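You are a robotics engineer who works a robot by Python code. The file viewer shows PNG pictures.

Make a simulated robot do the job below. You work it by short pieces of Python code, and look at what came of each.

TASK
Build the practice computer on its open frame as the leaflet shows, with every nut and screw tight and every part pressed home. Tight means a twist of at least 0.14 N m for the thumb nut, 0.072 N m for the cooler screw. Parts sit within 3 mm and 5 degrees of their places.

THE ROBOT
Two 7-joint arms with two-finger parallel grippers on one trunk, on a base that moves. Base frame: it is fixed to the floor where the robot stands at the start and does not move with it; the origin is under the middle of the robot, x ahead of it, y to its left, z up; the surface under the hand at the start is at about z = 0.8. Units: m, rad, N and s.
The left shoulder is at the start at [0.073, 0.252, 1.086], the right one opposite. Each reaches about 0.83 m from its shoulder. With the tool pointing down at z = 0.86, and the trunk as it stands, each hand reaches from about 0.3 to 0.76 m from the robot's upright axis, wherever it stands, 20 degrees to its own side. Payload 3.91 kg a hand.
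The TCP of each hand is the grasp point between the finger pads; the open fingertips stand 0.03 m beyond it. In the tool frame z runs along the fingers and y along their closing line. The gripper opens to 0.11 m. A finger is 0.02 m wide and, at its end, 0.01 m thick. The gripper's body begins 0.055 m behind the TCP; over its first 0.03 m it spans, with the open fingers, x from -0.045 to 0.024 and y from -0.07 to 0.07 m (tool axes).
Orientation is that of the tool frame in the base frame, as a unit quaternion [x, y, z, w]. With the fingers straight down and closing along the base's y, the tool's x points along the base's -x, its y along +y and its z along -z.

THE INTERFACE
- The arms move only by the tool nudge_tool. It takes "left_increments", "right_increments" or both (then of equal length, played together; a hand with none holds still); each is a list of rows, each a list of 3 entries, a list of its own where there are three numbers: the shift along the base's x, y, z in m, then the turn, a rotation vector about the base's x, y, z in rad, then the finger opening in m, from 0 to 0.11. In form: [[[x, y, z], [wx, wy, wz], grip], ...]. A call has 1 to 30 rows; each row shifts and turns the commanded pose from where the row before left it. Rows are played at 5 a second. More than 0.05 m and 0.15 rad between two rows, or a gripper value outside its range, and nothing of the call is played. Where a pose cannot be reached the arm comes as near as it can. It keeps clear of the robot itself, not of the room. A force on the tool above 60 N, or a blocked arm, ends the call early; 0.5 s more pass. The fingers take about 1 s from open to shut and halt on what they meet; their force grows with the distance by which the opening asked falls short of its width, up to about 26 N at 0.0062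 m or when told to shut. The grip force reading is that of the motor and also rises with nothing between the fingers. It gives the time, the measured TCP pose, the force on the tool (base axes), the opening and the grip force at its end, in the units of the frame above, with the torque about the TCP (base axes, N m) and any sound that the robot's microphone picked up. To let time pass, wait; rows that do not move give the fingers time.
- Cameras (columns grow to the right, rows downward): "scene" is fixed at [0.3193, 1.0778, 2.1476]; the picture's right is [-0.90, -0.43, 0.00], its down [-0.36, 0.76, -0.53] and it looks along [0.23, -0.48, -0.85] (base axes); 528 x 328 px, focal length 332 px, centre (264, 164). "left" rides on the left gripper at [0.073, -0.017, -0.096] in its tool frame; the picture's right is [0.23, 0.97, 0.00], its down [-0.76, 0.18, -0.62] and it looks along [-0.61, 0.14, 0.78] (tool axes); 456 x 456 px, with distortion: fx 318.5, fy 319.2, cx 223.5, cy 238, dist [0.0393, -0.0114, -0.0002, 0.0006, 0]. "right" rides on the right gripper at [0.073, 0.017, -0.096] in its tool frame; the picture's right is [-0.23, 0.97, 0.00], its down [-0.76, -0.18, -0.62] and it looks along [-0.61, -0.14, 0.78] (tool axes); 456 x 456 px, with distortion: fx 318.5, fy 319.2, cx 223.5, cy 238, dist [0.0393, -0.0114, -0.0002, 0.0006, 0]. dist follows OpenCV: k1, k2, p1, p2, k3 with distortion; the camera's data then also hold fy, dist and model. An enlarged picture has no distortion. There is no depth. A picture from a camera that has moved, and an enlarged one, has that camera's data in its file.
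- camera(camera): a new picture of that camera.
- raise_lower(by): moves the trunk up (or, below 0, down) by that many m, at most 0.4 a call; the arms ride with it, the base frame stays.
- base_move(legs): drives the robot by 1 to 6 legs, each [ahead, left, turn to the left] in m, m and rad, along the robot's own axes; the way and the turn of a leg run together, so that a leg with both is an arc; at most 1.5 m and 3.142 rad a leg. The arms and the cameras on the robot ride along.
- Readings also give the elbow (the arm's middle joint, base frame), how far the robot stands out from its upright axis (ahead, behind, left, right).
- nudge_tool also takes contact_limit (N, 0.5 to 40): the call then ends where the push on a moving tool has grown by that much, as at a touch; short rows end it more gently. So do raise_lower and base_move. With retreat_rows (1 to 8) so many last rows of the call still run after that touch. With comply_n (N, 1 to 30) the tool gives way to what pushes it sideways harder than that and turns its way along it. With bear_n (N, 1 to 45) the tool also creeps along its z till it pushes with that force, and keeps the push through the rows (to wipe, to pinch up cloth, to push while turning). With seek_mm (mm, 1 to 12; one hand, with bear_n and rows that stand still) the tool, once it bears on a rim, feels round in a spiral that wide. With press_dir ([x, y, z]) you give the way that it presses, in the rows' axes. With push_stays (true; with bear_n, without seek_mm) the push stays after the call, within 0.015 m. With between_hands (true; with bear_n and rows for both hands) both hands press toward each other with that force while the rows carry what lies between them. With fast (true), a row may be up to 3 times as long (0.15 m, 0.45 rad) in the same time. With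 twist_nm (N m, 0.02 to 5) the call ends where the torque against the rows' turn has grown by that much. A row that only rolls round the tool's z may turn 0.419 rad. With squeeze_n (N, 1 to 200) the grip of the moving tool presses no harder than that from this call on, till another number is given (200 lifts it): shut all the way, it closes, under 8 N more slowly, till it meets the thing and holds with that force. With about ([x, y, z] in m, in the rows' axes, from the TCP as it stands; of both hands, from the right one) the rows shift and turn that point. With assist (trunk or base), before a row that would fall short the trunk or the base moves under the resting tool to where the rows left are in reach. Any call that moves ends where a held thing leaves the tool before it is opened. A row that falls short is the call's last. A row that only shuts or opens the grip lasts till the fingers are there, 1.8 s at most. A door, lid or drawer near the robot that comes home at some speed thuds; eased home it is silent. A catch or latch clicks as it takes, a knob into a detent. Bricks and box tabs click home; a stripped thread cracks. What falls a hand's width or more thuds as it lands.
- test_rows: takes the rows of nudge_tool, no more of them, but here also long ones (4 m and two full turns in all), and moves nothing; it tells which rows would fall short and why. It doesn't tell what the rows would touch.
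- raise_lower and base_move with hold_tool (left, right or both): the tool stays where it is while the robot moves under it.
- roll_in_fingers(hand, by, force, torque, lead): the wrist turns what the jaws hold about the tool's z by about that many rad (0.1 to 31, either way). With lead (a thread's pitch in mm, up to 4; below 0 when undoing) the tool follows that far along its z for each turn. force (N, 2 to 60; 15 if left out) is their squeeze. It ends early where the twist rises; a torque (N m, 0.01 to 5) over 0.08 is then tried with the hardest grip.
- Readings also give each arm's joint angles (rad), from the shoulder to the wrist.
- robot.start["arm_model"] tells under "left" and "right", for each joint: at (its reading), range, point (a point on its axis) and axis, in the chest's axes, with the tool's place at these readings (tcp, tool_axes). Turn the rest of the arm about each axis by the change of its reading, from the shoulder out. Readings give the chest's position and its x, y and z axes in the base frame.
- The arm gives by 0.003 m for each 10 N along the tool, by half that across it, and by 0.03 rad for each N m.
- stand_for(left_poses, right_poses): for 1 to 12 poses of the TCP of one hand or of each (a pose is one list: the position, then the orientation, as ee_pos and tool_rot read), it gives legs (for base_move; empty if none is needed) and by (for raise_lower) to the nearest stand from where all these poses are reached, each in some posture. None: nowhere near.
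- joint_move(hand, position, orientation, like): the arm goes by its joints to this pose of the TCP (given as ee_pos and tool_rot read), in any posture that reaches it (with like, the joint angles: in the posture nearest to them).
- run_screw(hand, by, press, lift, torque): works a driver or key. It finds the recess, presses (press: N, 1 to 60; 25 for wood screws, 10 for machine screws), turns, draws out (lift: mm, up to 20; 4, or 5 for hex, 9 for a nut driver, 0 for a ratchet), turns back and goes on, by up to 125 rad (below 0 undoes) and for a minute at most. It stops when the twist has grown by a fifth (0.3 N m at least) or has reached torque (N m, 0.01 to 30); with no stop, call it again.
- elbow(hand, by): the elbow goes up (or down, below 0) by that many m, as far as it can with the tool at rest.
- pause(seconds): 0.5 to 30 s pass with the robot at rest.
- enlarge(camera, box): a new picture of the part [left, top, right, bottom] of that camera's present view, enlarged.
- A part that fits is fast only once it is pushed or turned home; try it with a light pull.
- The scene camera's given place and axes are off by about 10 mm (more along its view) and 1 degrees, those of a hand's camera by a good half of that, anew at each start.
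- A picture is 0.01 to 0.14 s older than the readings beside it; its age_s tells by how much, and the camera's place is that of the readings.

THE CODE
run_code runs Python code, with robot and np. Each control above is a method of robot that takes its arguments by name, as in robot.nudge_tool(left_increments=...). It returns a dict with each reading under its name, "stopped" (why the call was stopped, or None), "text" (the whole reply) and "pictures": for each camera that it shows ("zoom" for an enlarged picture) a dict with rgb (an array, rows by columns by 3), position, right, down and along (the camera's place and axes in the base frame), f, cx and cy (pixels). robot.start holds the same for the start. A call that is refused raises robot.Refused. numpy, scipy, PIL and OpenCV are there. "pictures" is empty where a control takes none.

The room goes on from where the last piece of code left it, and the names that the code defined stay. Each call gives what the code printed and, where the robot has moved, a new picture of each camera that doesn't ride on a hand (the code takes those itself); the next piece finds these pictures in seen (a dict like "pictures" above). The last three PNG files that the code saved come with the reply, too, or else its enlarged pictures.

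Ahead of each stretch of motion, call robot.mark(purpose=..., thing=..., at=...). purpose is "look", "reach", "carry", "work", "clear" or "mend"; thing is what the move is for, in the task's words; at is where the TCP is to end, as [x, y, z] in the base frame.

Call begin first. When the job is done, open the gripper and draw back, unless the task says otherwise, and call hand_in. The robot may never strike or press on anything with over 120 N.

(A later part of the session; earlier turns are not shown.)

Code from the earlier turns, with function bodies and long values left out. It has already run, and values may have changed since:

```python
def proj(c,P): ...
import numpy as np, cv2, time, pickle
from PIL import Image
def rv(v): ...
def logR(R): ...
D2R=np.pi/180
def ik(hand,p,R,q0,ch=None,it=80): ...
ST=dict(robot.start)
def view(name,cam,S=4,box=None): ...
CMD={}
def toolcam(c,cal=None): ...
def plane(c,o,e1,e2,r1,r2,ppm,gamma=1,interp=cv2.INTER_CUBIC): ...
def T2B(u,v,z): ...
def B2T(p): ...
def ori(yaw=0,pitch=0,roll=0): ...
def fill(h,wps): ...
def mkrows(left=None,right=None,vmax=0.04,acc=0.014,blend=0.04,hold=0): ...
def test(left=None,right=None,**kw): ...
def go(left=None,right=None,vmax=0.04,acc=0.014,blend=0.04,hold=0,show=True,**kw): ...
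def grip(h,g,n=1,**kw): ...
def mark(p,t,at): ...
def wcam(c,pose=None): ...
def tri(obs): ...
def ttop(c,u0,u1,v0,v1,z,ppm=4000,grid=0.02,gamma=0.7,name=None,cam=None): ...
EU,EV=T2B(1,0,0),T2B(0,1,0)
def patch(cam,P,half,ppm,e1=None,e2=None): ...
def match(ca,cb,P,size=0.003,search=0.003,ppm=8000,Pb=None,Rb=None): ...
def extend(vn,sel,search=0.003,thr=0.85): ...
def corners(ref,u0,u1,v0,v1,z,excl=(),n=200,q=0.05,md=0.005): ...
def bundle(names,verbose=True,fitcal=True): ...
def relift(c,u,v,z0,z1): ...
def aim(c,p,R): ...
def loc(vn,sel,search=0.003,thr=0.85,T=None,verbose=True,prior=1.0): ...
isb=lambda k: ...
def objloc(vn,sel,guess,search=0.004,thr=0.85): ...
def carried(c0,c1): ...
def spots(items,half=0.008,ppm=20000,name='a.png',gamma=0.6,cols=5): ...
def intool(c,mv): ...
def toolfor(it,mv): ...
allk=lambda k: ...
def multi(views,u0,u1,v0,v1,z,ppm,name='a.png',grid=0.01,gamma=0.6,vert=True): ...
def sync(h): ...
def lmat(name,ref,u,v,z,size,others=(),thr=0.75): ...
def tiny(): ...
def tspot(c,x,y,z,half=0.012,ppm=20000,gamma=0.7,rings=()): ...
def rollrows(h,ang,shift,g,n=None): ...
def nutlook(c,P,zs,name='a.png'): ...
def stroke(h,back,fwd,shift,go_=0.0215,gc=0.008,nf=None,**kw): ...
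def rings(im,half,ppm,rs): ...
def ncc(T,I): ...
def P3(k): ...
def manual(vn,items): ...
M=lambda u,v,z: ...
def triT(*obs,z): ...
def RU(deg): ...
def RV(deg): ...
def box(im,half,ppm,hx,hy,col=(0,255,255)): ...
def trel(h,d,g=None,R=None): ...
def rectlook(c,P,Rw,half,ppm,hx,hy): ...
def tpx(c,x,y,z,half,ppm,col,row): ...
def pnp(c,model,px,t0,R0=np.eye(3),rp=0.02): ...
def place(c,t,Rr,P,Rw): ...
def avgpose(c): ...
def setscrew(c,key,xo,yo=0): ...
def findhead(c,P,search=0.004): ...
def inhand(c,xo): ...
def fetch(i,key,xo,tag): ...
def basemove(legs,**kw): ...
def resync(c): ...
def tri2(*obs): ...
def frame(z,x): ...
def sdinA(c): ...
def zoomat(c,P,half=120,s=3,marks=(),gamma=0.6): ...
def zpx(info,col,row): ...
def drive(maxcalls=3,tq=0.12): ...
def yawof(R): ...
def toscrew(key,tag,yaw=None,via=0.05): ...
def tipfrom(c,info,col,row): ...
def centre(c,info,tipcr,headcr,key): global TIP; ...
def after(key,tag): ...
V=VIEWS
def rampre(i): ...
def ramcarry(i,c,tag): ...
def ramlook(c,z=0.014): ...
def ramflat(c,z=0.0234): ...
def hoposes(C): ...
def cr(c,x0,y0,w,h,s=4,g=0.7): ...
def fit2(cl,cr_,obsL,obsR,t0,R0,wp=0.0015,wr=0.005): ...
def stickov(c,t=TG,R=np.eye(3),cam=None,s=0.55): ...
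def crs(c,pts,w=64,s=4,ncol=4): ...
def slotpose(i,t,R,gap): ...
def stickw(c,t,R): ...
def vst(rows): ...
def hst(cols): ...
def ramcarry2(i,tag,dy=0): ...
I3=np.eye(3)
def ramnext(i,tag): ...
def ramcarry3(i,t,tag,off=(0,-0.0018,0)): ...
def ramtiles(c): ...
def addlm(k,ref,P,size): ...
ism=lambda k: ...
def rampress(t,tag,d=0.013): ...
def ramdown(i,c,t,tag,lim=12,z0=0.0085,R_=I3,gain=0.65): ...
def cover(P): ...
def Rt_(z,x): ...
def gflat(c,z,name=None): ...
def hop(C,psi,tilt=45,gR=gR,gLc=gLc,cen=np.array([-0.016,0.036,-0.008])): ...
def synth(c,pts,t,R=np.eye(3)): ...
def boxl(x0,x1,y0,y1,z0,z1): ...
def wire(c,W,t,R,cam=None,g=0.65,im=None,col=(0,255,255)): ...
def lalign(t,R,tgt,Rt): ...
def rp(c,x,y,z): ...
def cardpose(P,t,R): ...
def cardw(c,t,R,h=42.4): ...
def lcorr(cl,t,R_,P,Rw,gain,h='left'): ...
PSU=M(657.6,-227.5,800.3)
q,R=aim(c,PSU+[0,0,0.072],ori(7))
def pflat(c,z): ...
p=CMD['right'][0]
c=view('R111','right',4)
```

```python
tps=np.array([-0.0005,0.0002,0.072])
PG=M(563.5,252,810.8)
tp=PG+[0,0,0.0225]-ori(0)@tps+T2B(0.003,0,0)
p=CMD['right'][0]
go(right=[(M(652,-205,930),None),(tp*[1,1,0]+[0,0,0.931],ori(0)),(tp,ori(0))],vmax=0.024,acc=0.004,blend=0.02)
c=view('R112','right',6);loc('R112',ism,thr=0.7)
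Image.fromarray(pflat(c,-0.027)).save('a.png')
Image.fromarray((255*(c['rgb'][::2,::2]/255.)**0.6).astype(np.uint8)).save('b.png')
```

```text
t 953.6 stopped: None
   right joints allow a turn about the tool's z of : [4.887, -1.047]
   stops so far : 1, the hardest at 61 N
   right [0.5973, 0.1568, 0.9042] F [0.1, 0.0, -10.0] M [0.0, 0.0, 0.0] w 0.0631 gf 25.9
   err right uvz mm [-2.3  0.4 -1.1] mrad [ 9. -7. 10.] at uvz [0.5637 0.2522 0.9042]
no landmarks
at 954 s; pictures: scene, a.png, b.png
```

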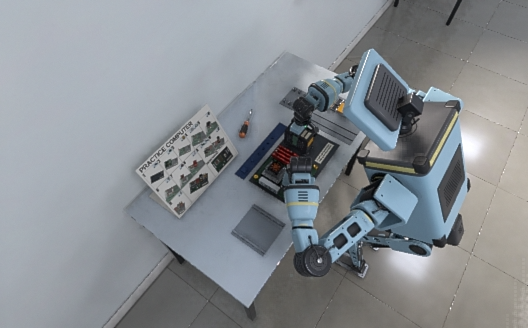

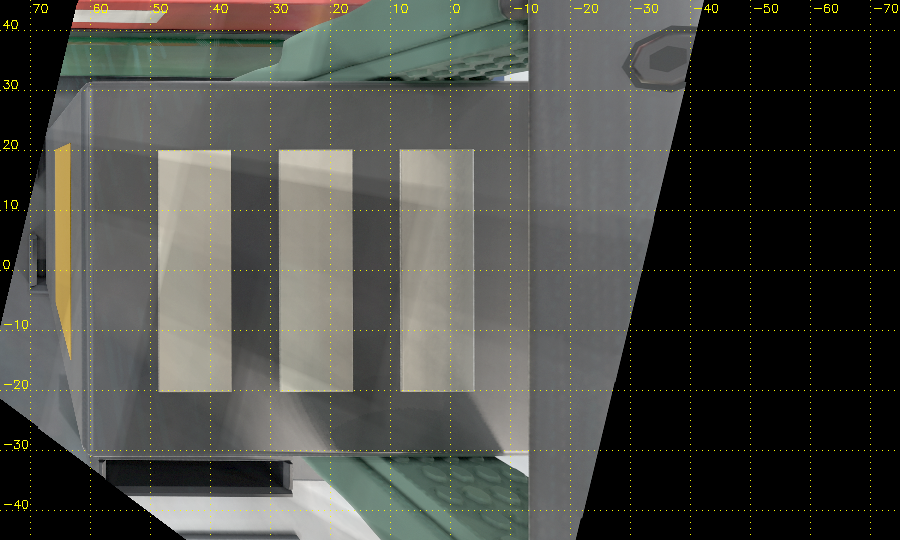

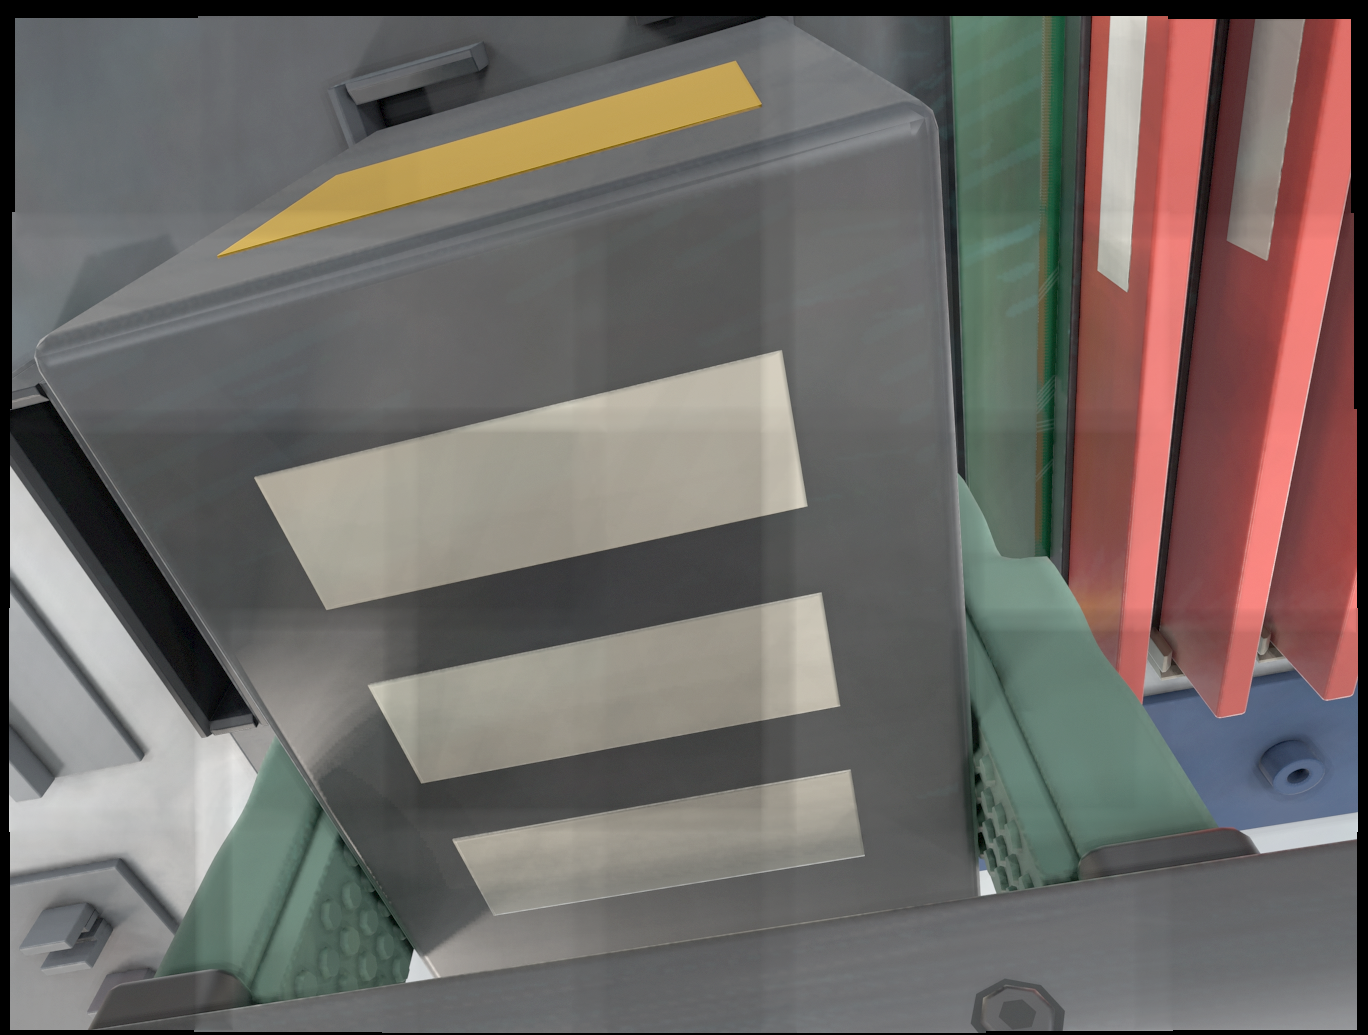

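```python
tiles=lambda c:hst([ttop(c,0.490,0.512,0.21,0.25,0.825,14000,0.005,0.5),ttop(c,0.612,0.634,0.32,0.36,0.858,14000,0.005,0.5)])
Image.fromarray(vst([tiles(c),tiles(V['R51']),tiles(V['R97']),hst([ttop(c,0.49,0.63,0.315,0.36,0.858,4000,0.01,0.5),ttop(c,0.51,0.62,0.13,0.175,0.838,5000,0.01,0.5)])])).save('a.png')
PW=boxl(-62,62,-31.25,31.25,-99,0)
Image.fromarray(wire(c,PW,tps,I3,g=0.5)[0:800,0:1950][::2,::2]).save('b.png')
```

```text
at 954 s; pictures: a.png, b.png
```

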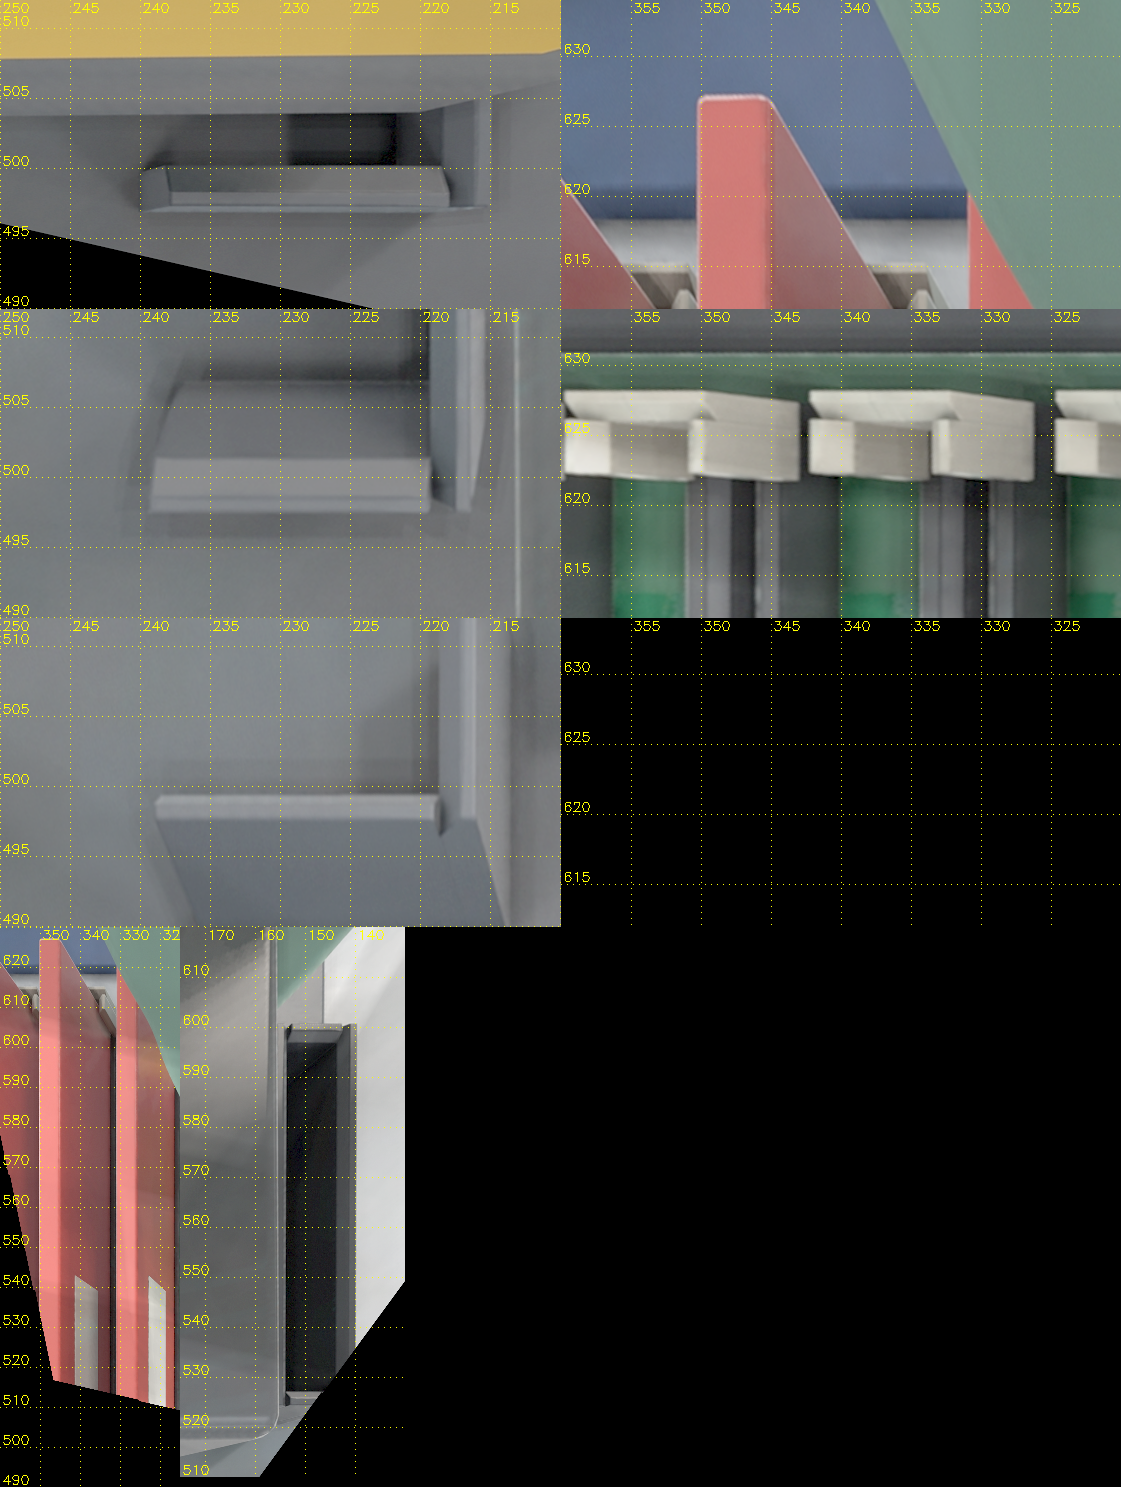

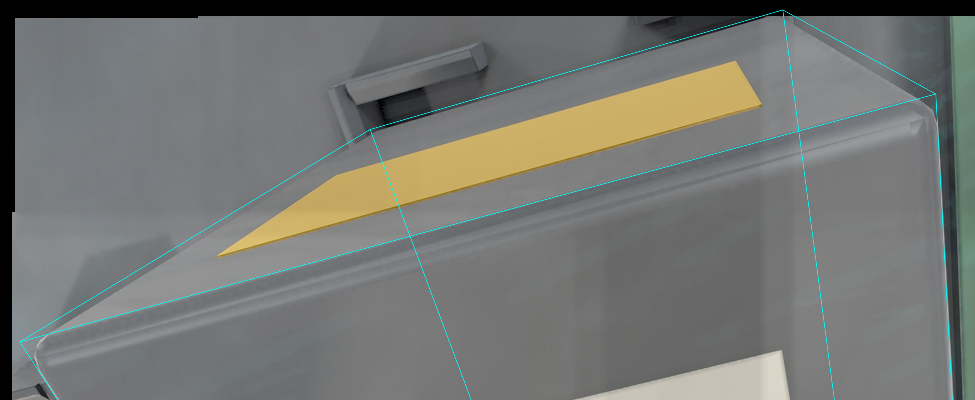

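```python
a=avgpose(c);c['pose']=(a[0]+T2B(0.00035,0.00105,0),a[1])
def psuw(c):
    p,Rt=c['pose']
    for q in[(62,0,0),(0,0,0),(-62,0,0)]: print(q,(B2T(p+Rt@(tps+np.array(q)/1e3))*1e3).round(2))
psuw(c)
p,R=lcorr(c,tps,I3,PG+[0,0,0.0165],ori(0),0.8,'right')
go(right=[(p,R)],vmax=0.002,acc=0.001,contact_limit=5,show=False);print(LAST['stopped'])
c=view('R113','right',6);c['pose']=avgpose(c);psuw(c)
Image.fromarray(vst([tiles(c)])).save('a.png')
```

```text
(62, 0, 0) [503.27 253.1  831.05]
(0, 0, 0) [565.27 253.64 831.51]
(-62, 0, 0) [627.26 254.17 831.98]
None
(62, 0, 0) [502.67 250.68 826.94]
(0, 0, 0) [564.67 250.68 827.16]
(-62, 0, 0) [626.67 250.68 827.38]
at 955 s; pictures: scene, a.png
```

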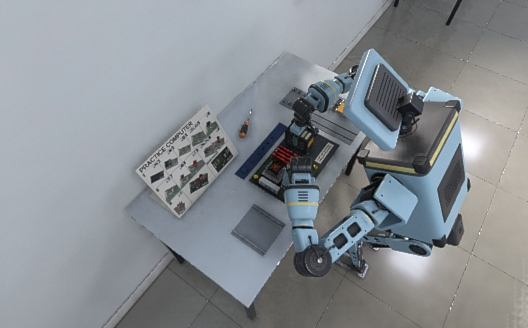

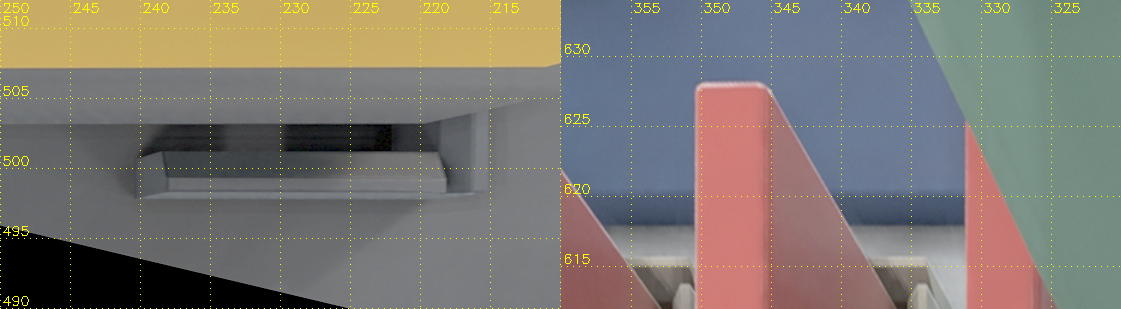

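```python
p=CMD['right'][0]+T2B(-0.0003,0.0003,0)
mark('work','power supply',p-[0,0,0.0165])
go(right=[(p-[0,0,0.001],None),(p-[0,0,0.024],None)],vmax=0.002,acc=0.001,blend=0.0005,contact_limit=14)
c=view('R114','right',6);c['pose']=avgpose(c);psuw(c)
Image.fromarray(vst([tiles(c)])).save('a.png')
```

```text
t 957.9 stopped: stopped in row 14 (right hand): the force on the tool changed by as much as was asked; the commanded pose now lies on the row's line, as far along as the tool got
   right joints allow a turn about the tool's z of : [4.887, -1.047]
   stops so far : 1, the hardest at 61 N
   stopped in row 14 (right hand) : the force on the tool changed by as much as was asked; the commanded pose now lies on the row's line, as far along as the tool got
   right [0.597, 0.1567, 0.8853] F [-0.2, -0.8, -7.5] M [-0.07, -0.02, -0.07] w 0.0631 gf 26.4
   err right uvz mm [-1.4  0.7  8.2] mrad [ 9. -5.  4.] at uvz [0.5634 0.2521 0.8853]
(62, 0, 0) [501.93 252.42 811.97]
(0, 0, 0) [563.93 252.18 811.88]
(-62, 0, 0) [625.93 251.94 811.8 ]
at 958 s; pictures: scene, a.png
```

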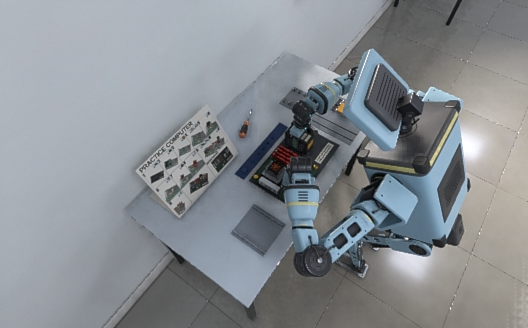

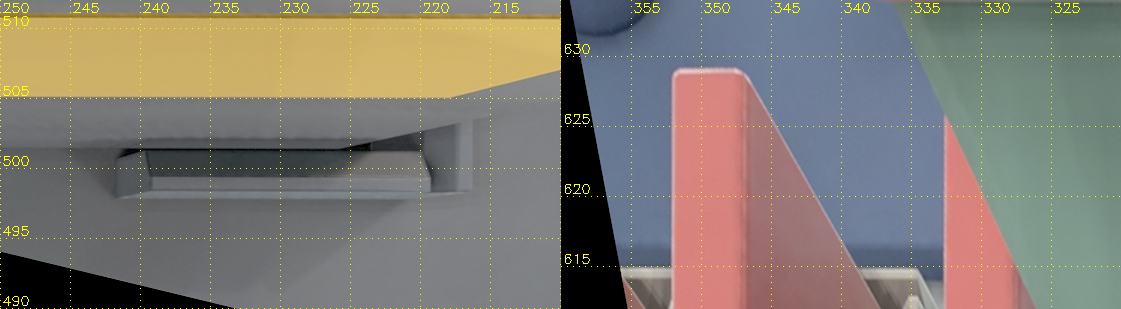

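```python
p=CMD['right'][0].copy()
go(right=[(p-[0,0,0.011],None)],vmax=0.0015,acc=0.001,contact_limit=34)
c=view('R115','right',6);c['pose']=avgpose(c);psuw(c)
Image.fromarray(vst([tiles(c),pflat(c,-0.027)])).save('a.png')
```

```text
t 960.0 stopped: None
   right joints allow a turn about the tool's z of : [4.887, -1.047]
   stops so far : 1, the hardest at 61 N
   right [0.5969, 0.1565, 0.8853] F [-0.6, -4.5, 14.8] M [-0.08, 0.22, -0.09] w 0.0631 gf 26.3
   err right uvz mm [-0.1 -0.2 11. ] mrad [ 9. -5.  4.] at uvz [0.5633 0.2519 0.8853]
(62, 0, 0) [501.83 252.45 812.27]
(0, 0, 0) [563.83 252.21 812.16]
(-62, 0, 0) [625.83 251.97 812.05]
at 960 s; pictures: scene, a.png
```

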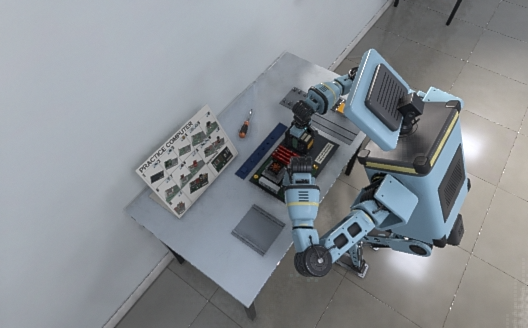

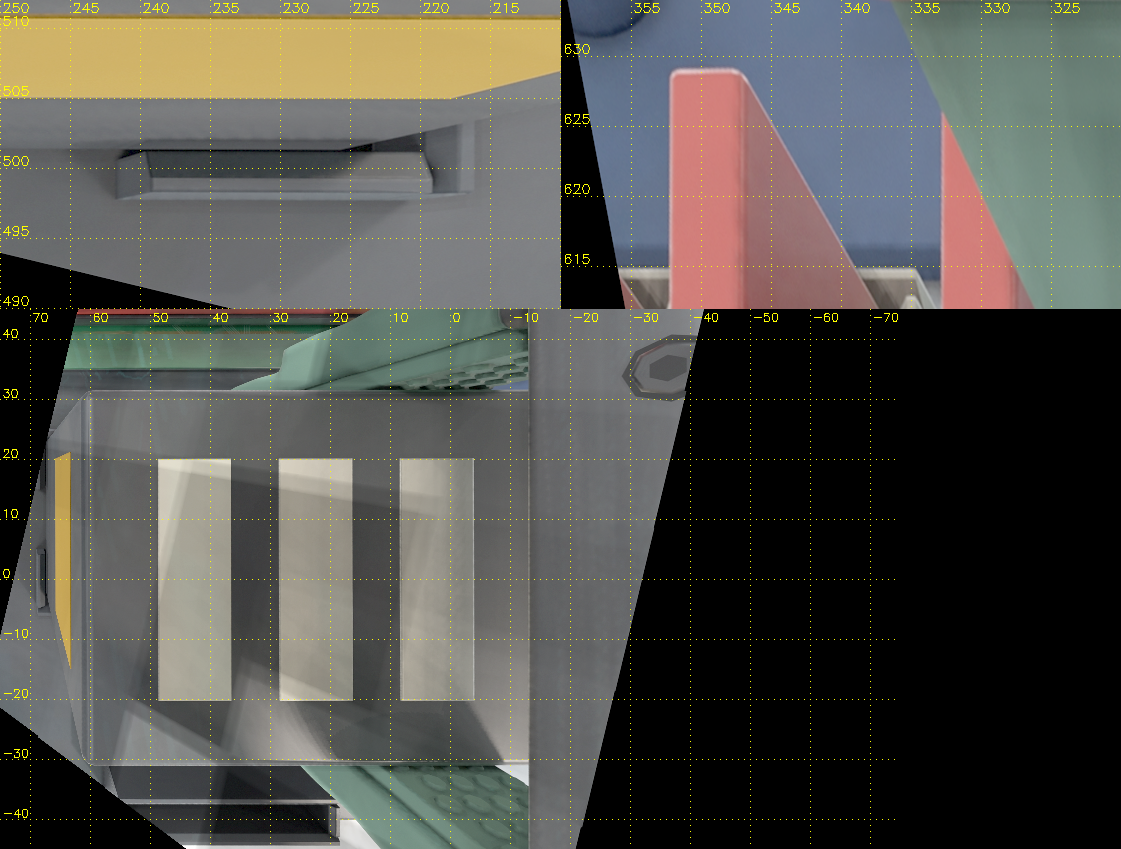

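```python
p2=CMD['right'][0].copy()
go(right=[(p2-[0,0,0.006],None)],vmax=0.0015,acc=0.001,hold=1)
print('snap' in LAST['text'])
go(right=[(p-[0,0,0.003],None)],vmax=0.004,acc=0.002,hold=2)
print(cover(M(564,188,838)),cover(M(564,150,838)))
Image.fromarray(hst([ttop(V[k],0.515,0.612,0.135,0.205,0.838,7000,0.005,0.45) for k in('R1','R96','R61')])).save('a.png')
Image.fromarray(hst([ttop(V[k],0.44,0.635,-0.16,-0.035,0.819,4000,0.01,0.7) for k in('R0','R103','R98')])).save('b.png')
```

```text
t 961.5 stopped: None
   right joints allow a turn about the tool's z of : [4.887, -1.047]
   stops so far : 1, the hardest at 61 N
   right [0.5958, 0.1564, 0.8843] F [-1.3, -5.8, 23.2] M [-0.13, 0.12, 0.01] w 0.0631 gf 26.0
   err right uvz mm [-1.1 -0.5 16. ] mrad [ 11. -11.   9.] at uvz [0.5623 0.2516 0.8843]
False
t 963.2 stopped: None
   left_mean force : [0.29, 0.17, 0.02]
   right_mean force : [1.54, -1.94, -5.76]
   right joints allow a turn about the tool's z of : [4.712, -1.047]
   stops so far : 1, the hardest at 61 N
   right [0.5955, 0.1565, 0.8843] F [1.8, -2.0, -4.7] M [-0.16, -0.05, -0.07] w 0.0631 gf 26.3
   err right uvz mm [-1.4 -0.4  2. ] mrad [  9. -13.   9.] at uvz [0.5619 0.2517 0.8843]
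[('L0', 333, [366.0, 312.0, 1156.0]), ('R0', 426, [358.0, -12.0, 1231.0]), ('R1', 384, [468.0, 318.0, 1231.0]), ('R2', 297, [381.0, 210.0, 1079.0]), ('R3', 297, [381.0, 210.0, 1079.0]), ('R4', 297, [381.0, 210.0, 1079.0]), ('R61', 158, [585.0, 225.0, 1023.0]), ('R96', 251, [497.0, 350.0, 1045.0]), ('R97', 273, [347.0, 176.0, 1046.0]), ('R112', 179, [492.0, 269.0, 998.0]), ('R113', 177, [492.0, 269.0, 993.0]), ('R114', 166, [492.0, 270.0, 979.0]), ('R115', 166, [492.0, 270.0, 979.0])] [('R0', 428, [358.0, -12.0, 1231.0]), ('R1', 389, [468.0, 318.0, 1231.0]), ('R2', 292, [381.0, 210.0, 1079.0]), ('R3', 292, [381.0, 210.0, 1079.0]), ('R4', 292, [381.0, 210.0, 1079.0]), ('R61', 179, [585.0, 225.0, 1023.0]), ('R62', 137, [644.0, 187.0, 995.0]), ('R96', 264, [497.0, 350.0, 1045.0]), ('R97', 285, [347.0, 176.0, 1046.0]), ('R112', 184, [492.0, 269.0, 998.0]), ('R113', 182, [492.0, 269.0, 993.0]), ('R114', 171, [492.0, 270.0, 979.0]), ('R115', 171, [492.0, 270.0, 979.0])]
at 963 s; pictures: scene, a.png, b.png
```

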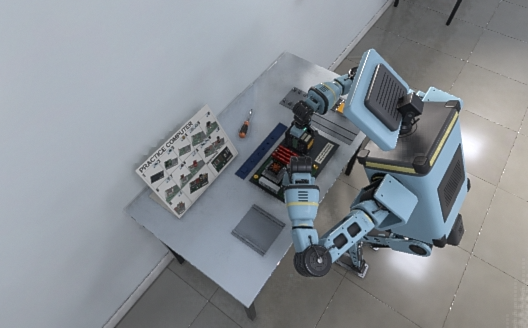

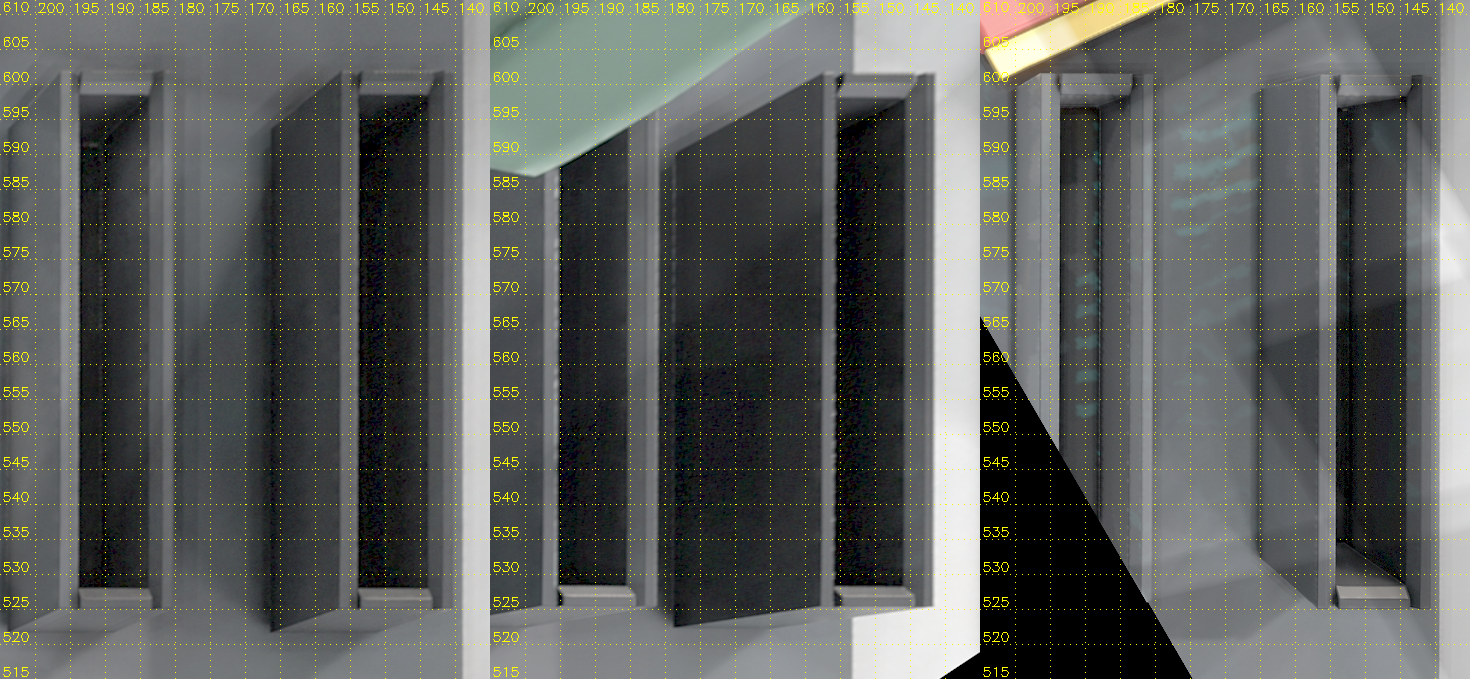

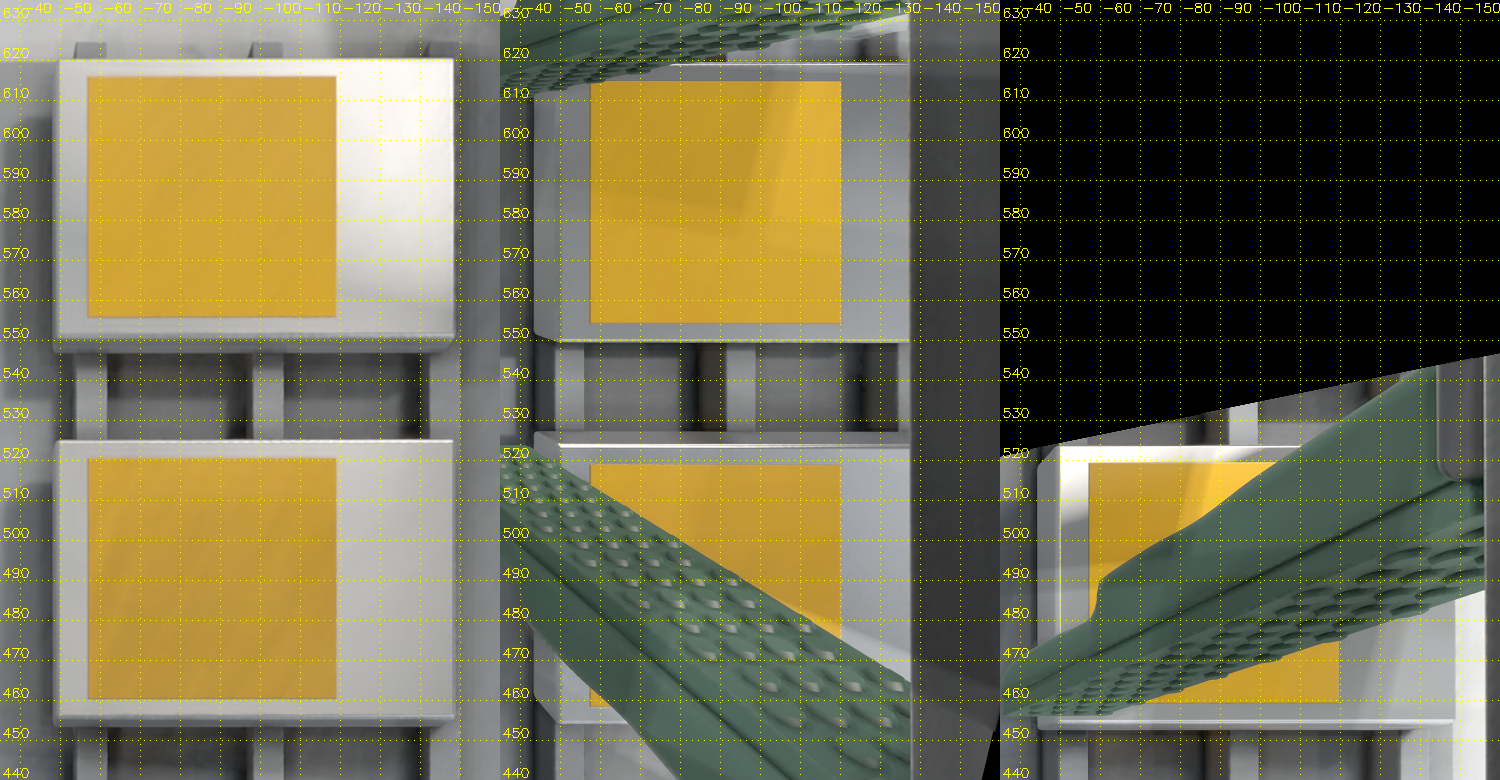

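```python
c=view('R116','right',6);c['pose']=avgpose(c);psuw(c)
a=pflat(V['R115'],-0.027);b=pflat(c,-0.027)
Image.fromarray(vst([tiles(c),hst([a[:,:560],b[:,:560]])])).save('a.png')
Image.fromarray(hst([cr(V[k],620,60,400,260,1,0.5) for k in('R114','R115','R116')])).resize((1800,390)).save('b.png')
```

```text
(62, 0, 0) [501.19 251.86 810.6 ]
(0, 0, 0) [563.19 251.85 810.97]
(-62, 0, 0) [625.19 251.83 811.35]
at 963 s; pictures: a.png, b.png
```

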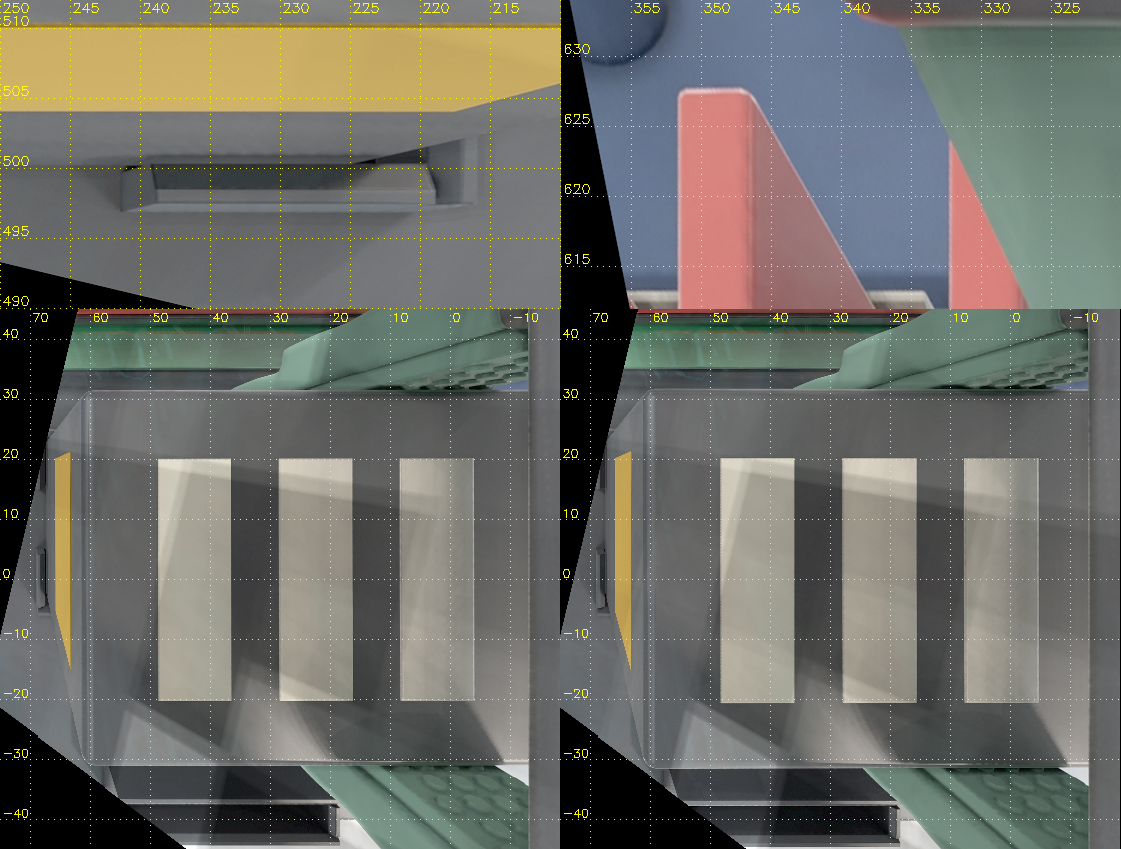

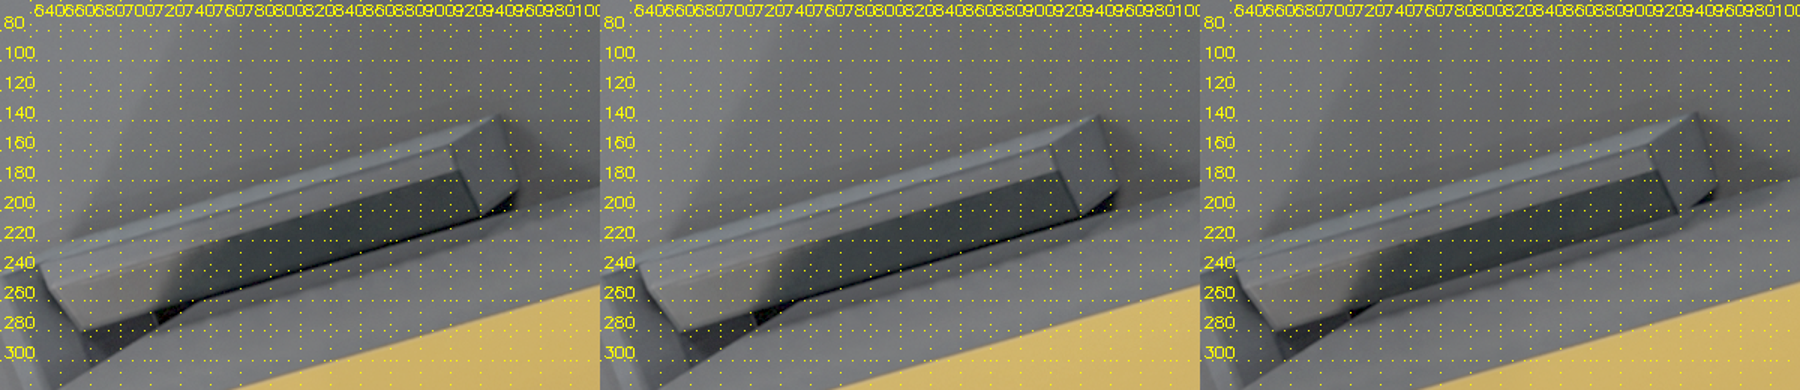

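```python
th=35*D2R
RP=frame(T2B(0,-np.sin(th),-np.cos(th)),T2B(0,np.cos(th),-np.sin(th)))
RD=frame(T2B(0,np.cos(th),-np.sin(th)),T2B(0,np.sin(th),np.cos(th)))
# drive frame: origin at the middle of the plain end; X along u, Y toward the label end, Z = label normal
DT=np.stack([EU,EV,[0,0,1.]],1);DF=np.stack([EU,[0,0,1.],-EV],1)
print(np.round(DT.T@RP-DF.T@RD,6).max())
DO=[M(584.5,-148.3,814.7),M(489.3,-148.3,814.7)]
BAY=[M(563.4,188.3,810.8),M(563.4,148.4,810.8)]
def dgrip(i): return DO[i]+T2B(0,0.0603,-0.004)-RP[:,2]*0.030
td=RP.T@(DO[0]-dgrip(0));Rd=RP.T@DT;print(td*1e3)
p=CMD['right'][0]
for i in(0,1):
    g=dgrip(i);f=BAY[i]-RD@td
    print(B2T(g)*1e3,B2T(f)*1e3)
    test(right=[(p+[0,0,0.075],None,None),(g-RP[:,2]*0.04,RP,None),(g,RP,None),(g+[0,0,0.06],RP,None),(f+[0,0,0.05],RD,None),(f,RD,None)])
    print(ik('right',g,RP,np.array([2.1,0.6,-1.9,1.8,-1.9,1.9,-0.3])),ik('right',f,RD,np.array([1.7,0.75,-1.18,2.0,-1.5,1.06,-0.43])))
tiny()
```

```text
-0.0
[-51.6892  -0.      61.3101]
[584.5    -70.7927 835.2746] [563.4    167.7254 888.3073]
33 rows: every row is in reach
(array([ 2.1354,  0.5918, -1.8604,  1.6389, -1.8758,  1.8246, -0.5225]), np.float64(5.279923079120213e-05)) (array([ 1.6086,  0.6608, -1.1256,  1.754 , -1.3467,  0.971 , -0.7402]), np.float64(8.219872059895068e-07))
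[489.3    -70.7927 835.2746] [563.4    127.8254 888.3073]
33 rows: every row is in reach
(array([ 2.1296,  0.7288, -1.8657,  2.029 , -1.8456,  1.9021, -0.263 ]), np.float64(2.3455864879474385e-05)) (array([ 1.587 ,  0.7511, -1.0945,  1.7664, -1.2722,  1.0022, -0.8242]), np.float64(4.8007824807829615e-06))
at 963 s; pictures: scene, t.png
```

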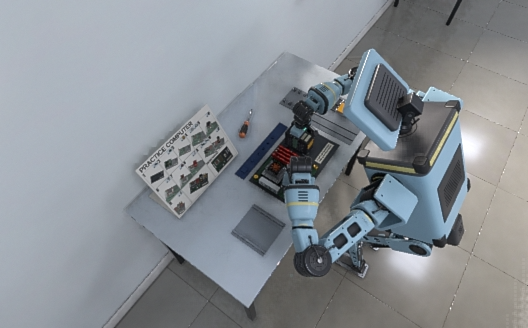

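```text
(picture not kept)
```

```python
p=CMD['right'][0].copy();p[2]=ST['right_ee_pos'][2]
mark('clear','power supply',p+[0,0,0.07])
go(right=[(p,None,0.078)],vmax=0.003,hold=1,show=False)
g=dgrip(0)
mark('reach','drive',g)
from scipy.spatial.transform import Slerp
def slerp(A,B,f): return A@rv(logR(A.T@B)*f)
R0_=CMD['right'][1]
go(right=[(p+[0,0,0.072],None,0.08),(M(572,150,955),slerp(R0_,RP,0.3),0.082),(g-RP[:,2]*0.035,RP,0.082)],vmax=0.035,acc=0.009,blend=0.015)
c=view('R117','right',6)
Image.fromarray((255*(c['rgb'][::2,::2]/255.)**0.8).astype(np.uint8)).save('b.png')
Image.fromarray(hst([ttop(c,0.515,0.635,-0.16,-0.035,z,5000,0.01,0.8) for z in(0.819,0.8104)])).save('a.png')
```

```text
t 969.1 stopped: None
   right joints allow a turn about the tool's z of : [3.491, -2.443]
   stops so far : 1, the hardest at 61 N
   right [0.5663, -0.1452, 0.8639] F [-0.4, -0.2, 0.0] M [0.01, 0.03, 0.03] w 0.0821 gf 0.1
   err right uvz mm [-2.1 -0.  -0. ] mrad [-8.  4.  4.] at uvz [ 0.5824 -0.0508  0.8639]
at 969 s; pictures: scene, b.png, a.png
```

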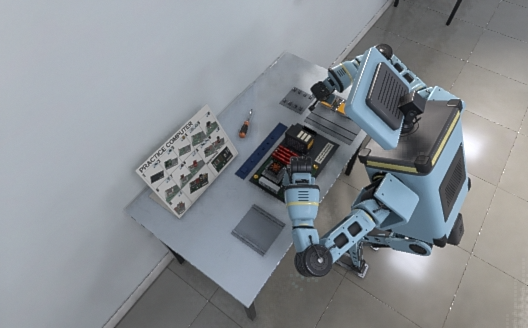

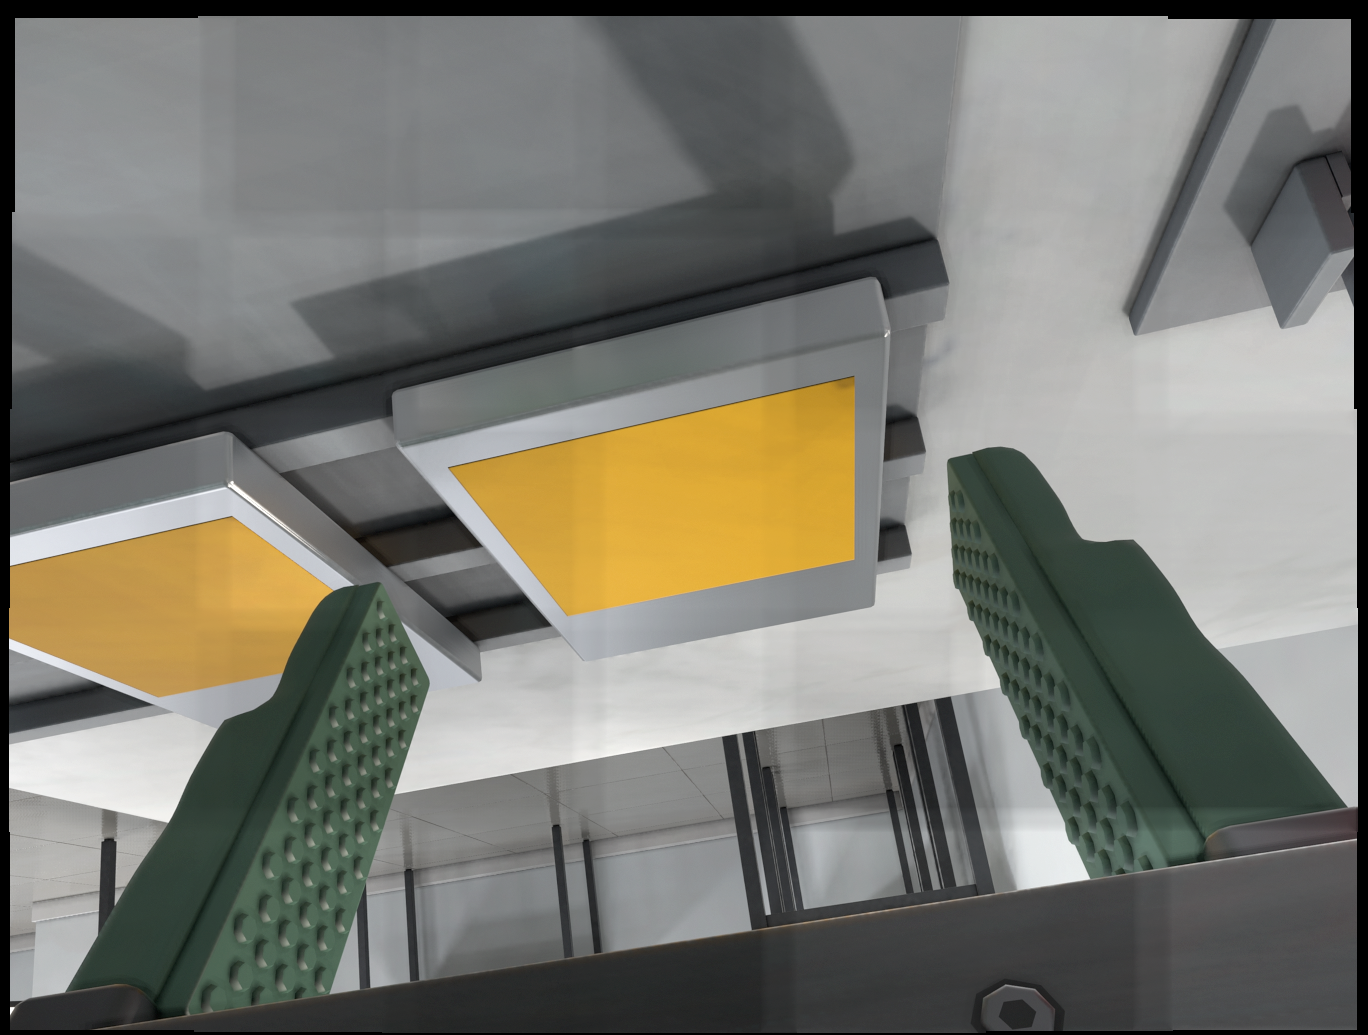

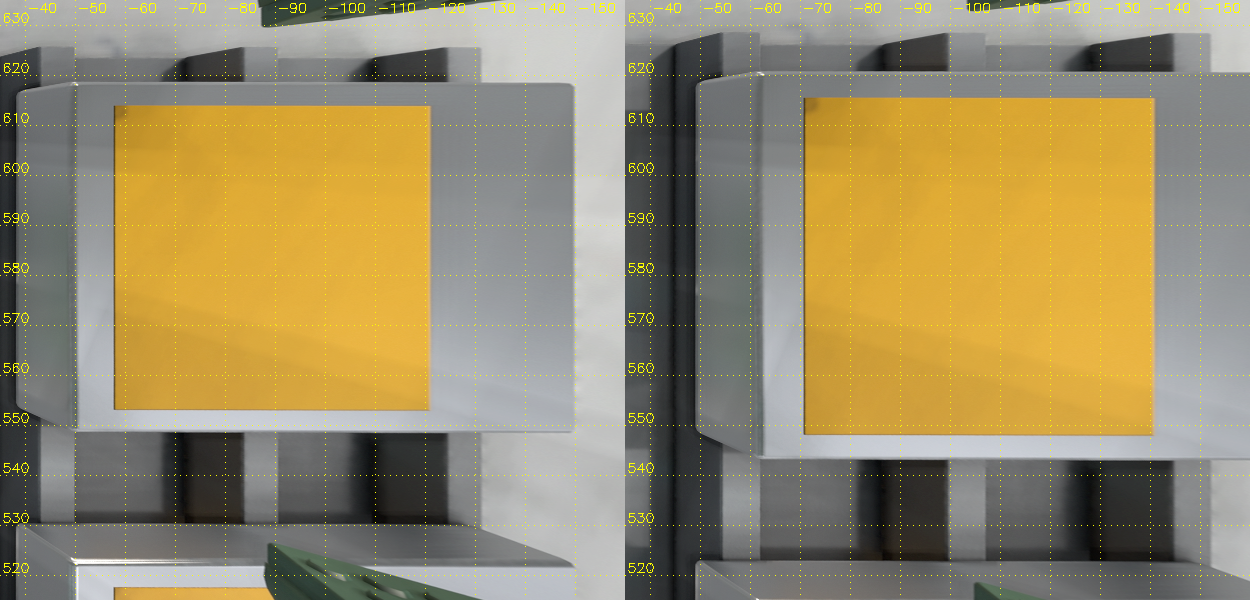

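```python
c['pose']=avgpose(c)
DW=boxl(-34.8,34.8,0,99.3,-4.6,4.6)+[((-30.3,91,4.7),(30.3,91,4.7)),((-30.3,28.6,4.7),(30.3,28.6,4.7)),((-30.3,28.6,4.7),(-30.3,91,4.7)),((30.3,28.6,4.7),(30.3,91,4.7))]
p,R=aim(c,M(583.55,-70.8,835.5),RP)
go(right=[(p-R[:,2]*0.007,R,0.079)],vmax=0.012,acc=0.005,show=False)
go(right=[(p,R,0.078)],vmax=0.003,acc=0.002,contact_limit=4)
c=view('R118','right',6);a=avgpose(c)
td=a[1].T@(M(583.55,-148.5,815.0)-a[0]);Rd=a[1].T@DT;print(td*1e3,B2T(a[0])*1e3)
Image.fromarray(wire(c,DW,td,Rd,g=0.9)[400:1500,400:2300][::2,::2]).save('a.png')
```

```text
t 971.7 stopped: None
   right joints allow a turn about the tool's z of : [3.491, -2.443]
   stops so far : 1, the hardest at 61 N
   right [0.5645, -0.1667, 0.835] F [0.5, 1.4, -1.2] M [0.03, 0.01, 0.01] w 0.0789 gf 0.1
   err right uvz mm [-1.8 -1.6 -1. ] mrad [-10.  -3.  10.] at uvz [ 0.5841 -0.0723  0.835 ]
[-51.5558  -0.7647  59.5899] [583.7984 -72.0546 834.1204]
at 972 s; pictures: scene, a.png
```

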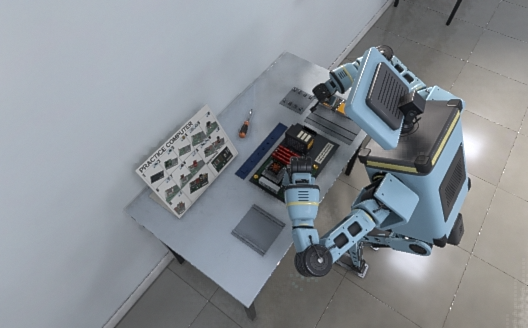

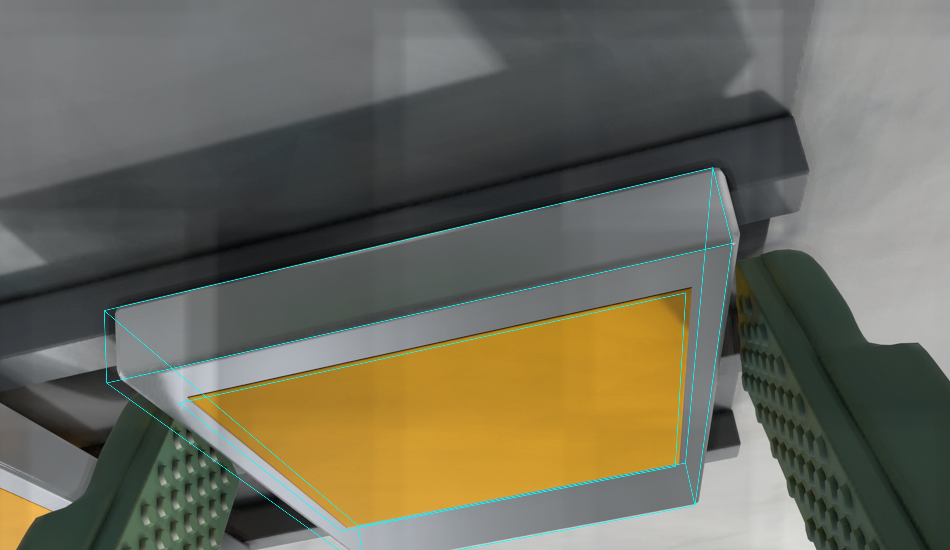

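```python
grip('right',0.058,squeeze_n=200)
p=CMD['right'][0]
mark('carry','drive',M(563.4,167.7,888))
go(right=[(p+[0,0,0.022],None)],vmax=0.005,acc=0.002,hold=2)
c=view('R119','right',6)
Image.fromarray(wire(c,DW,td,Rd,g=0.9)[400:1700,400:2300][::2,::2]).save('a.png')
lab=[(-30.3,91,4.7),(30.3,91,4.7),(30.3,28.6,4.7),(-30.3,28.6,4.7)]
far=[(-34.8,0,4.6),(34.8,0,4.6)]
px=proj(toolcam(c),np.array(lab+far)/1e3@Rd.T+td)+[12,-3]
Image.fromarray(crs(c,px,w=64,s=4,ncol=3)).save('b.png')
```

```text
t 972.3 stopped: None
   left_mean force : [-0.1, -0.14, -0.06]
   right_mean force : [0.06, 0.1, 0.37]
   right joints allow a turn about the tool's z of : [3.491, -2.443]
   stops so far : 1, the hardest at 61 N
   right [0.5645, -0.1668, 0.8352] F [0.6, -0.5, 1.1] M [0.03, 0.0, 0.05] w 0.0694 gf 26.0
t 974.2 stopped: None
   left_mean force : [-0.37, 0.34, 0.16]
   right_mean force : [-0.02, 0.56, -0.97]
   right joints allow a turn about the tool's z of : [3.491, -2.443]
   stops so far : 1, the hardest at 61 N
   right [0.5648, -0.1652, 0.8589] F [-0.5, 0.3, 0.1] M [0.03, -0.02, 0.02] w 0.0694 gf 26.2
   err right uvz mm [-1.7 -0.1  0.9] mrad [-9. -2.  7.] at uvz [ 0.5842 -0.0707  0.8589]
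at 974 s; pictures: scene, a.png, b.png
```

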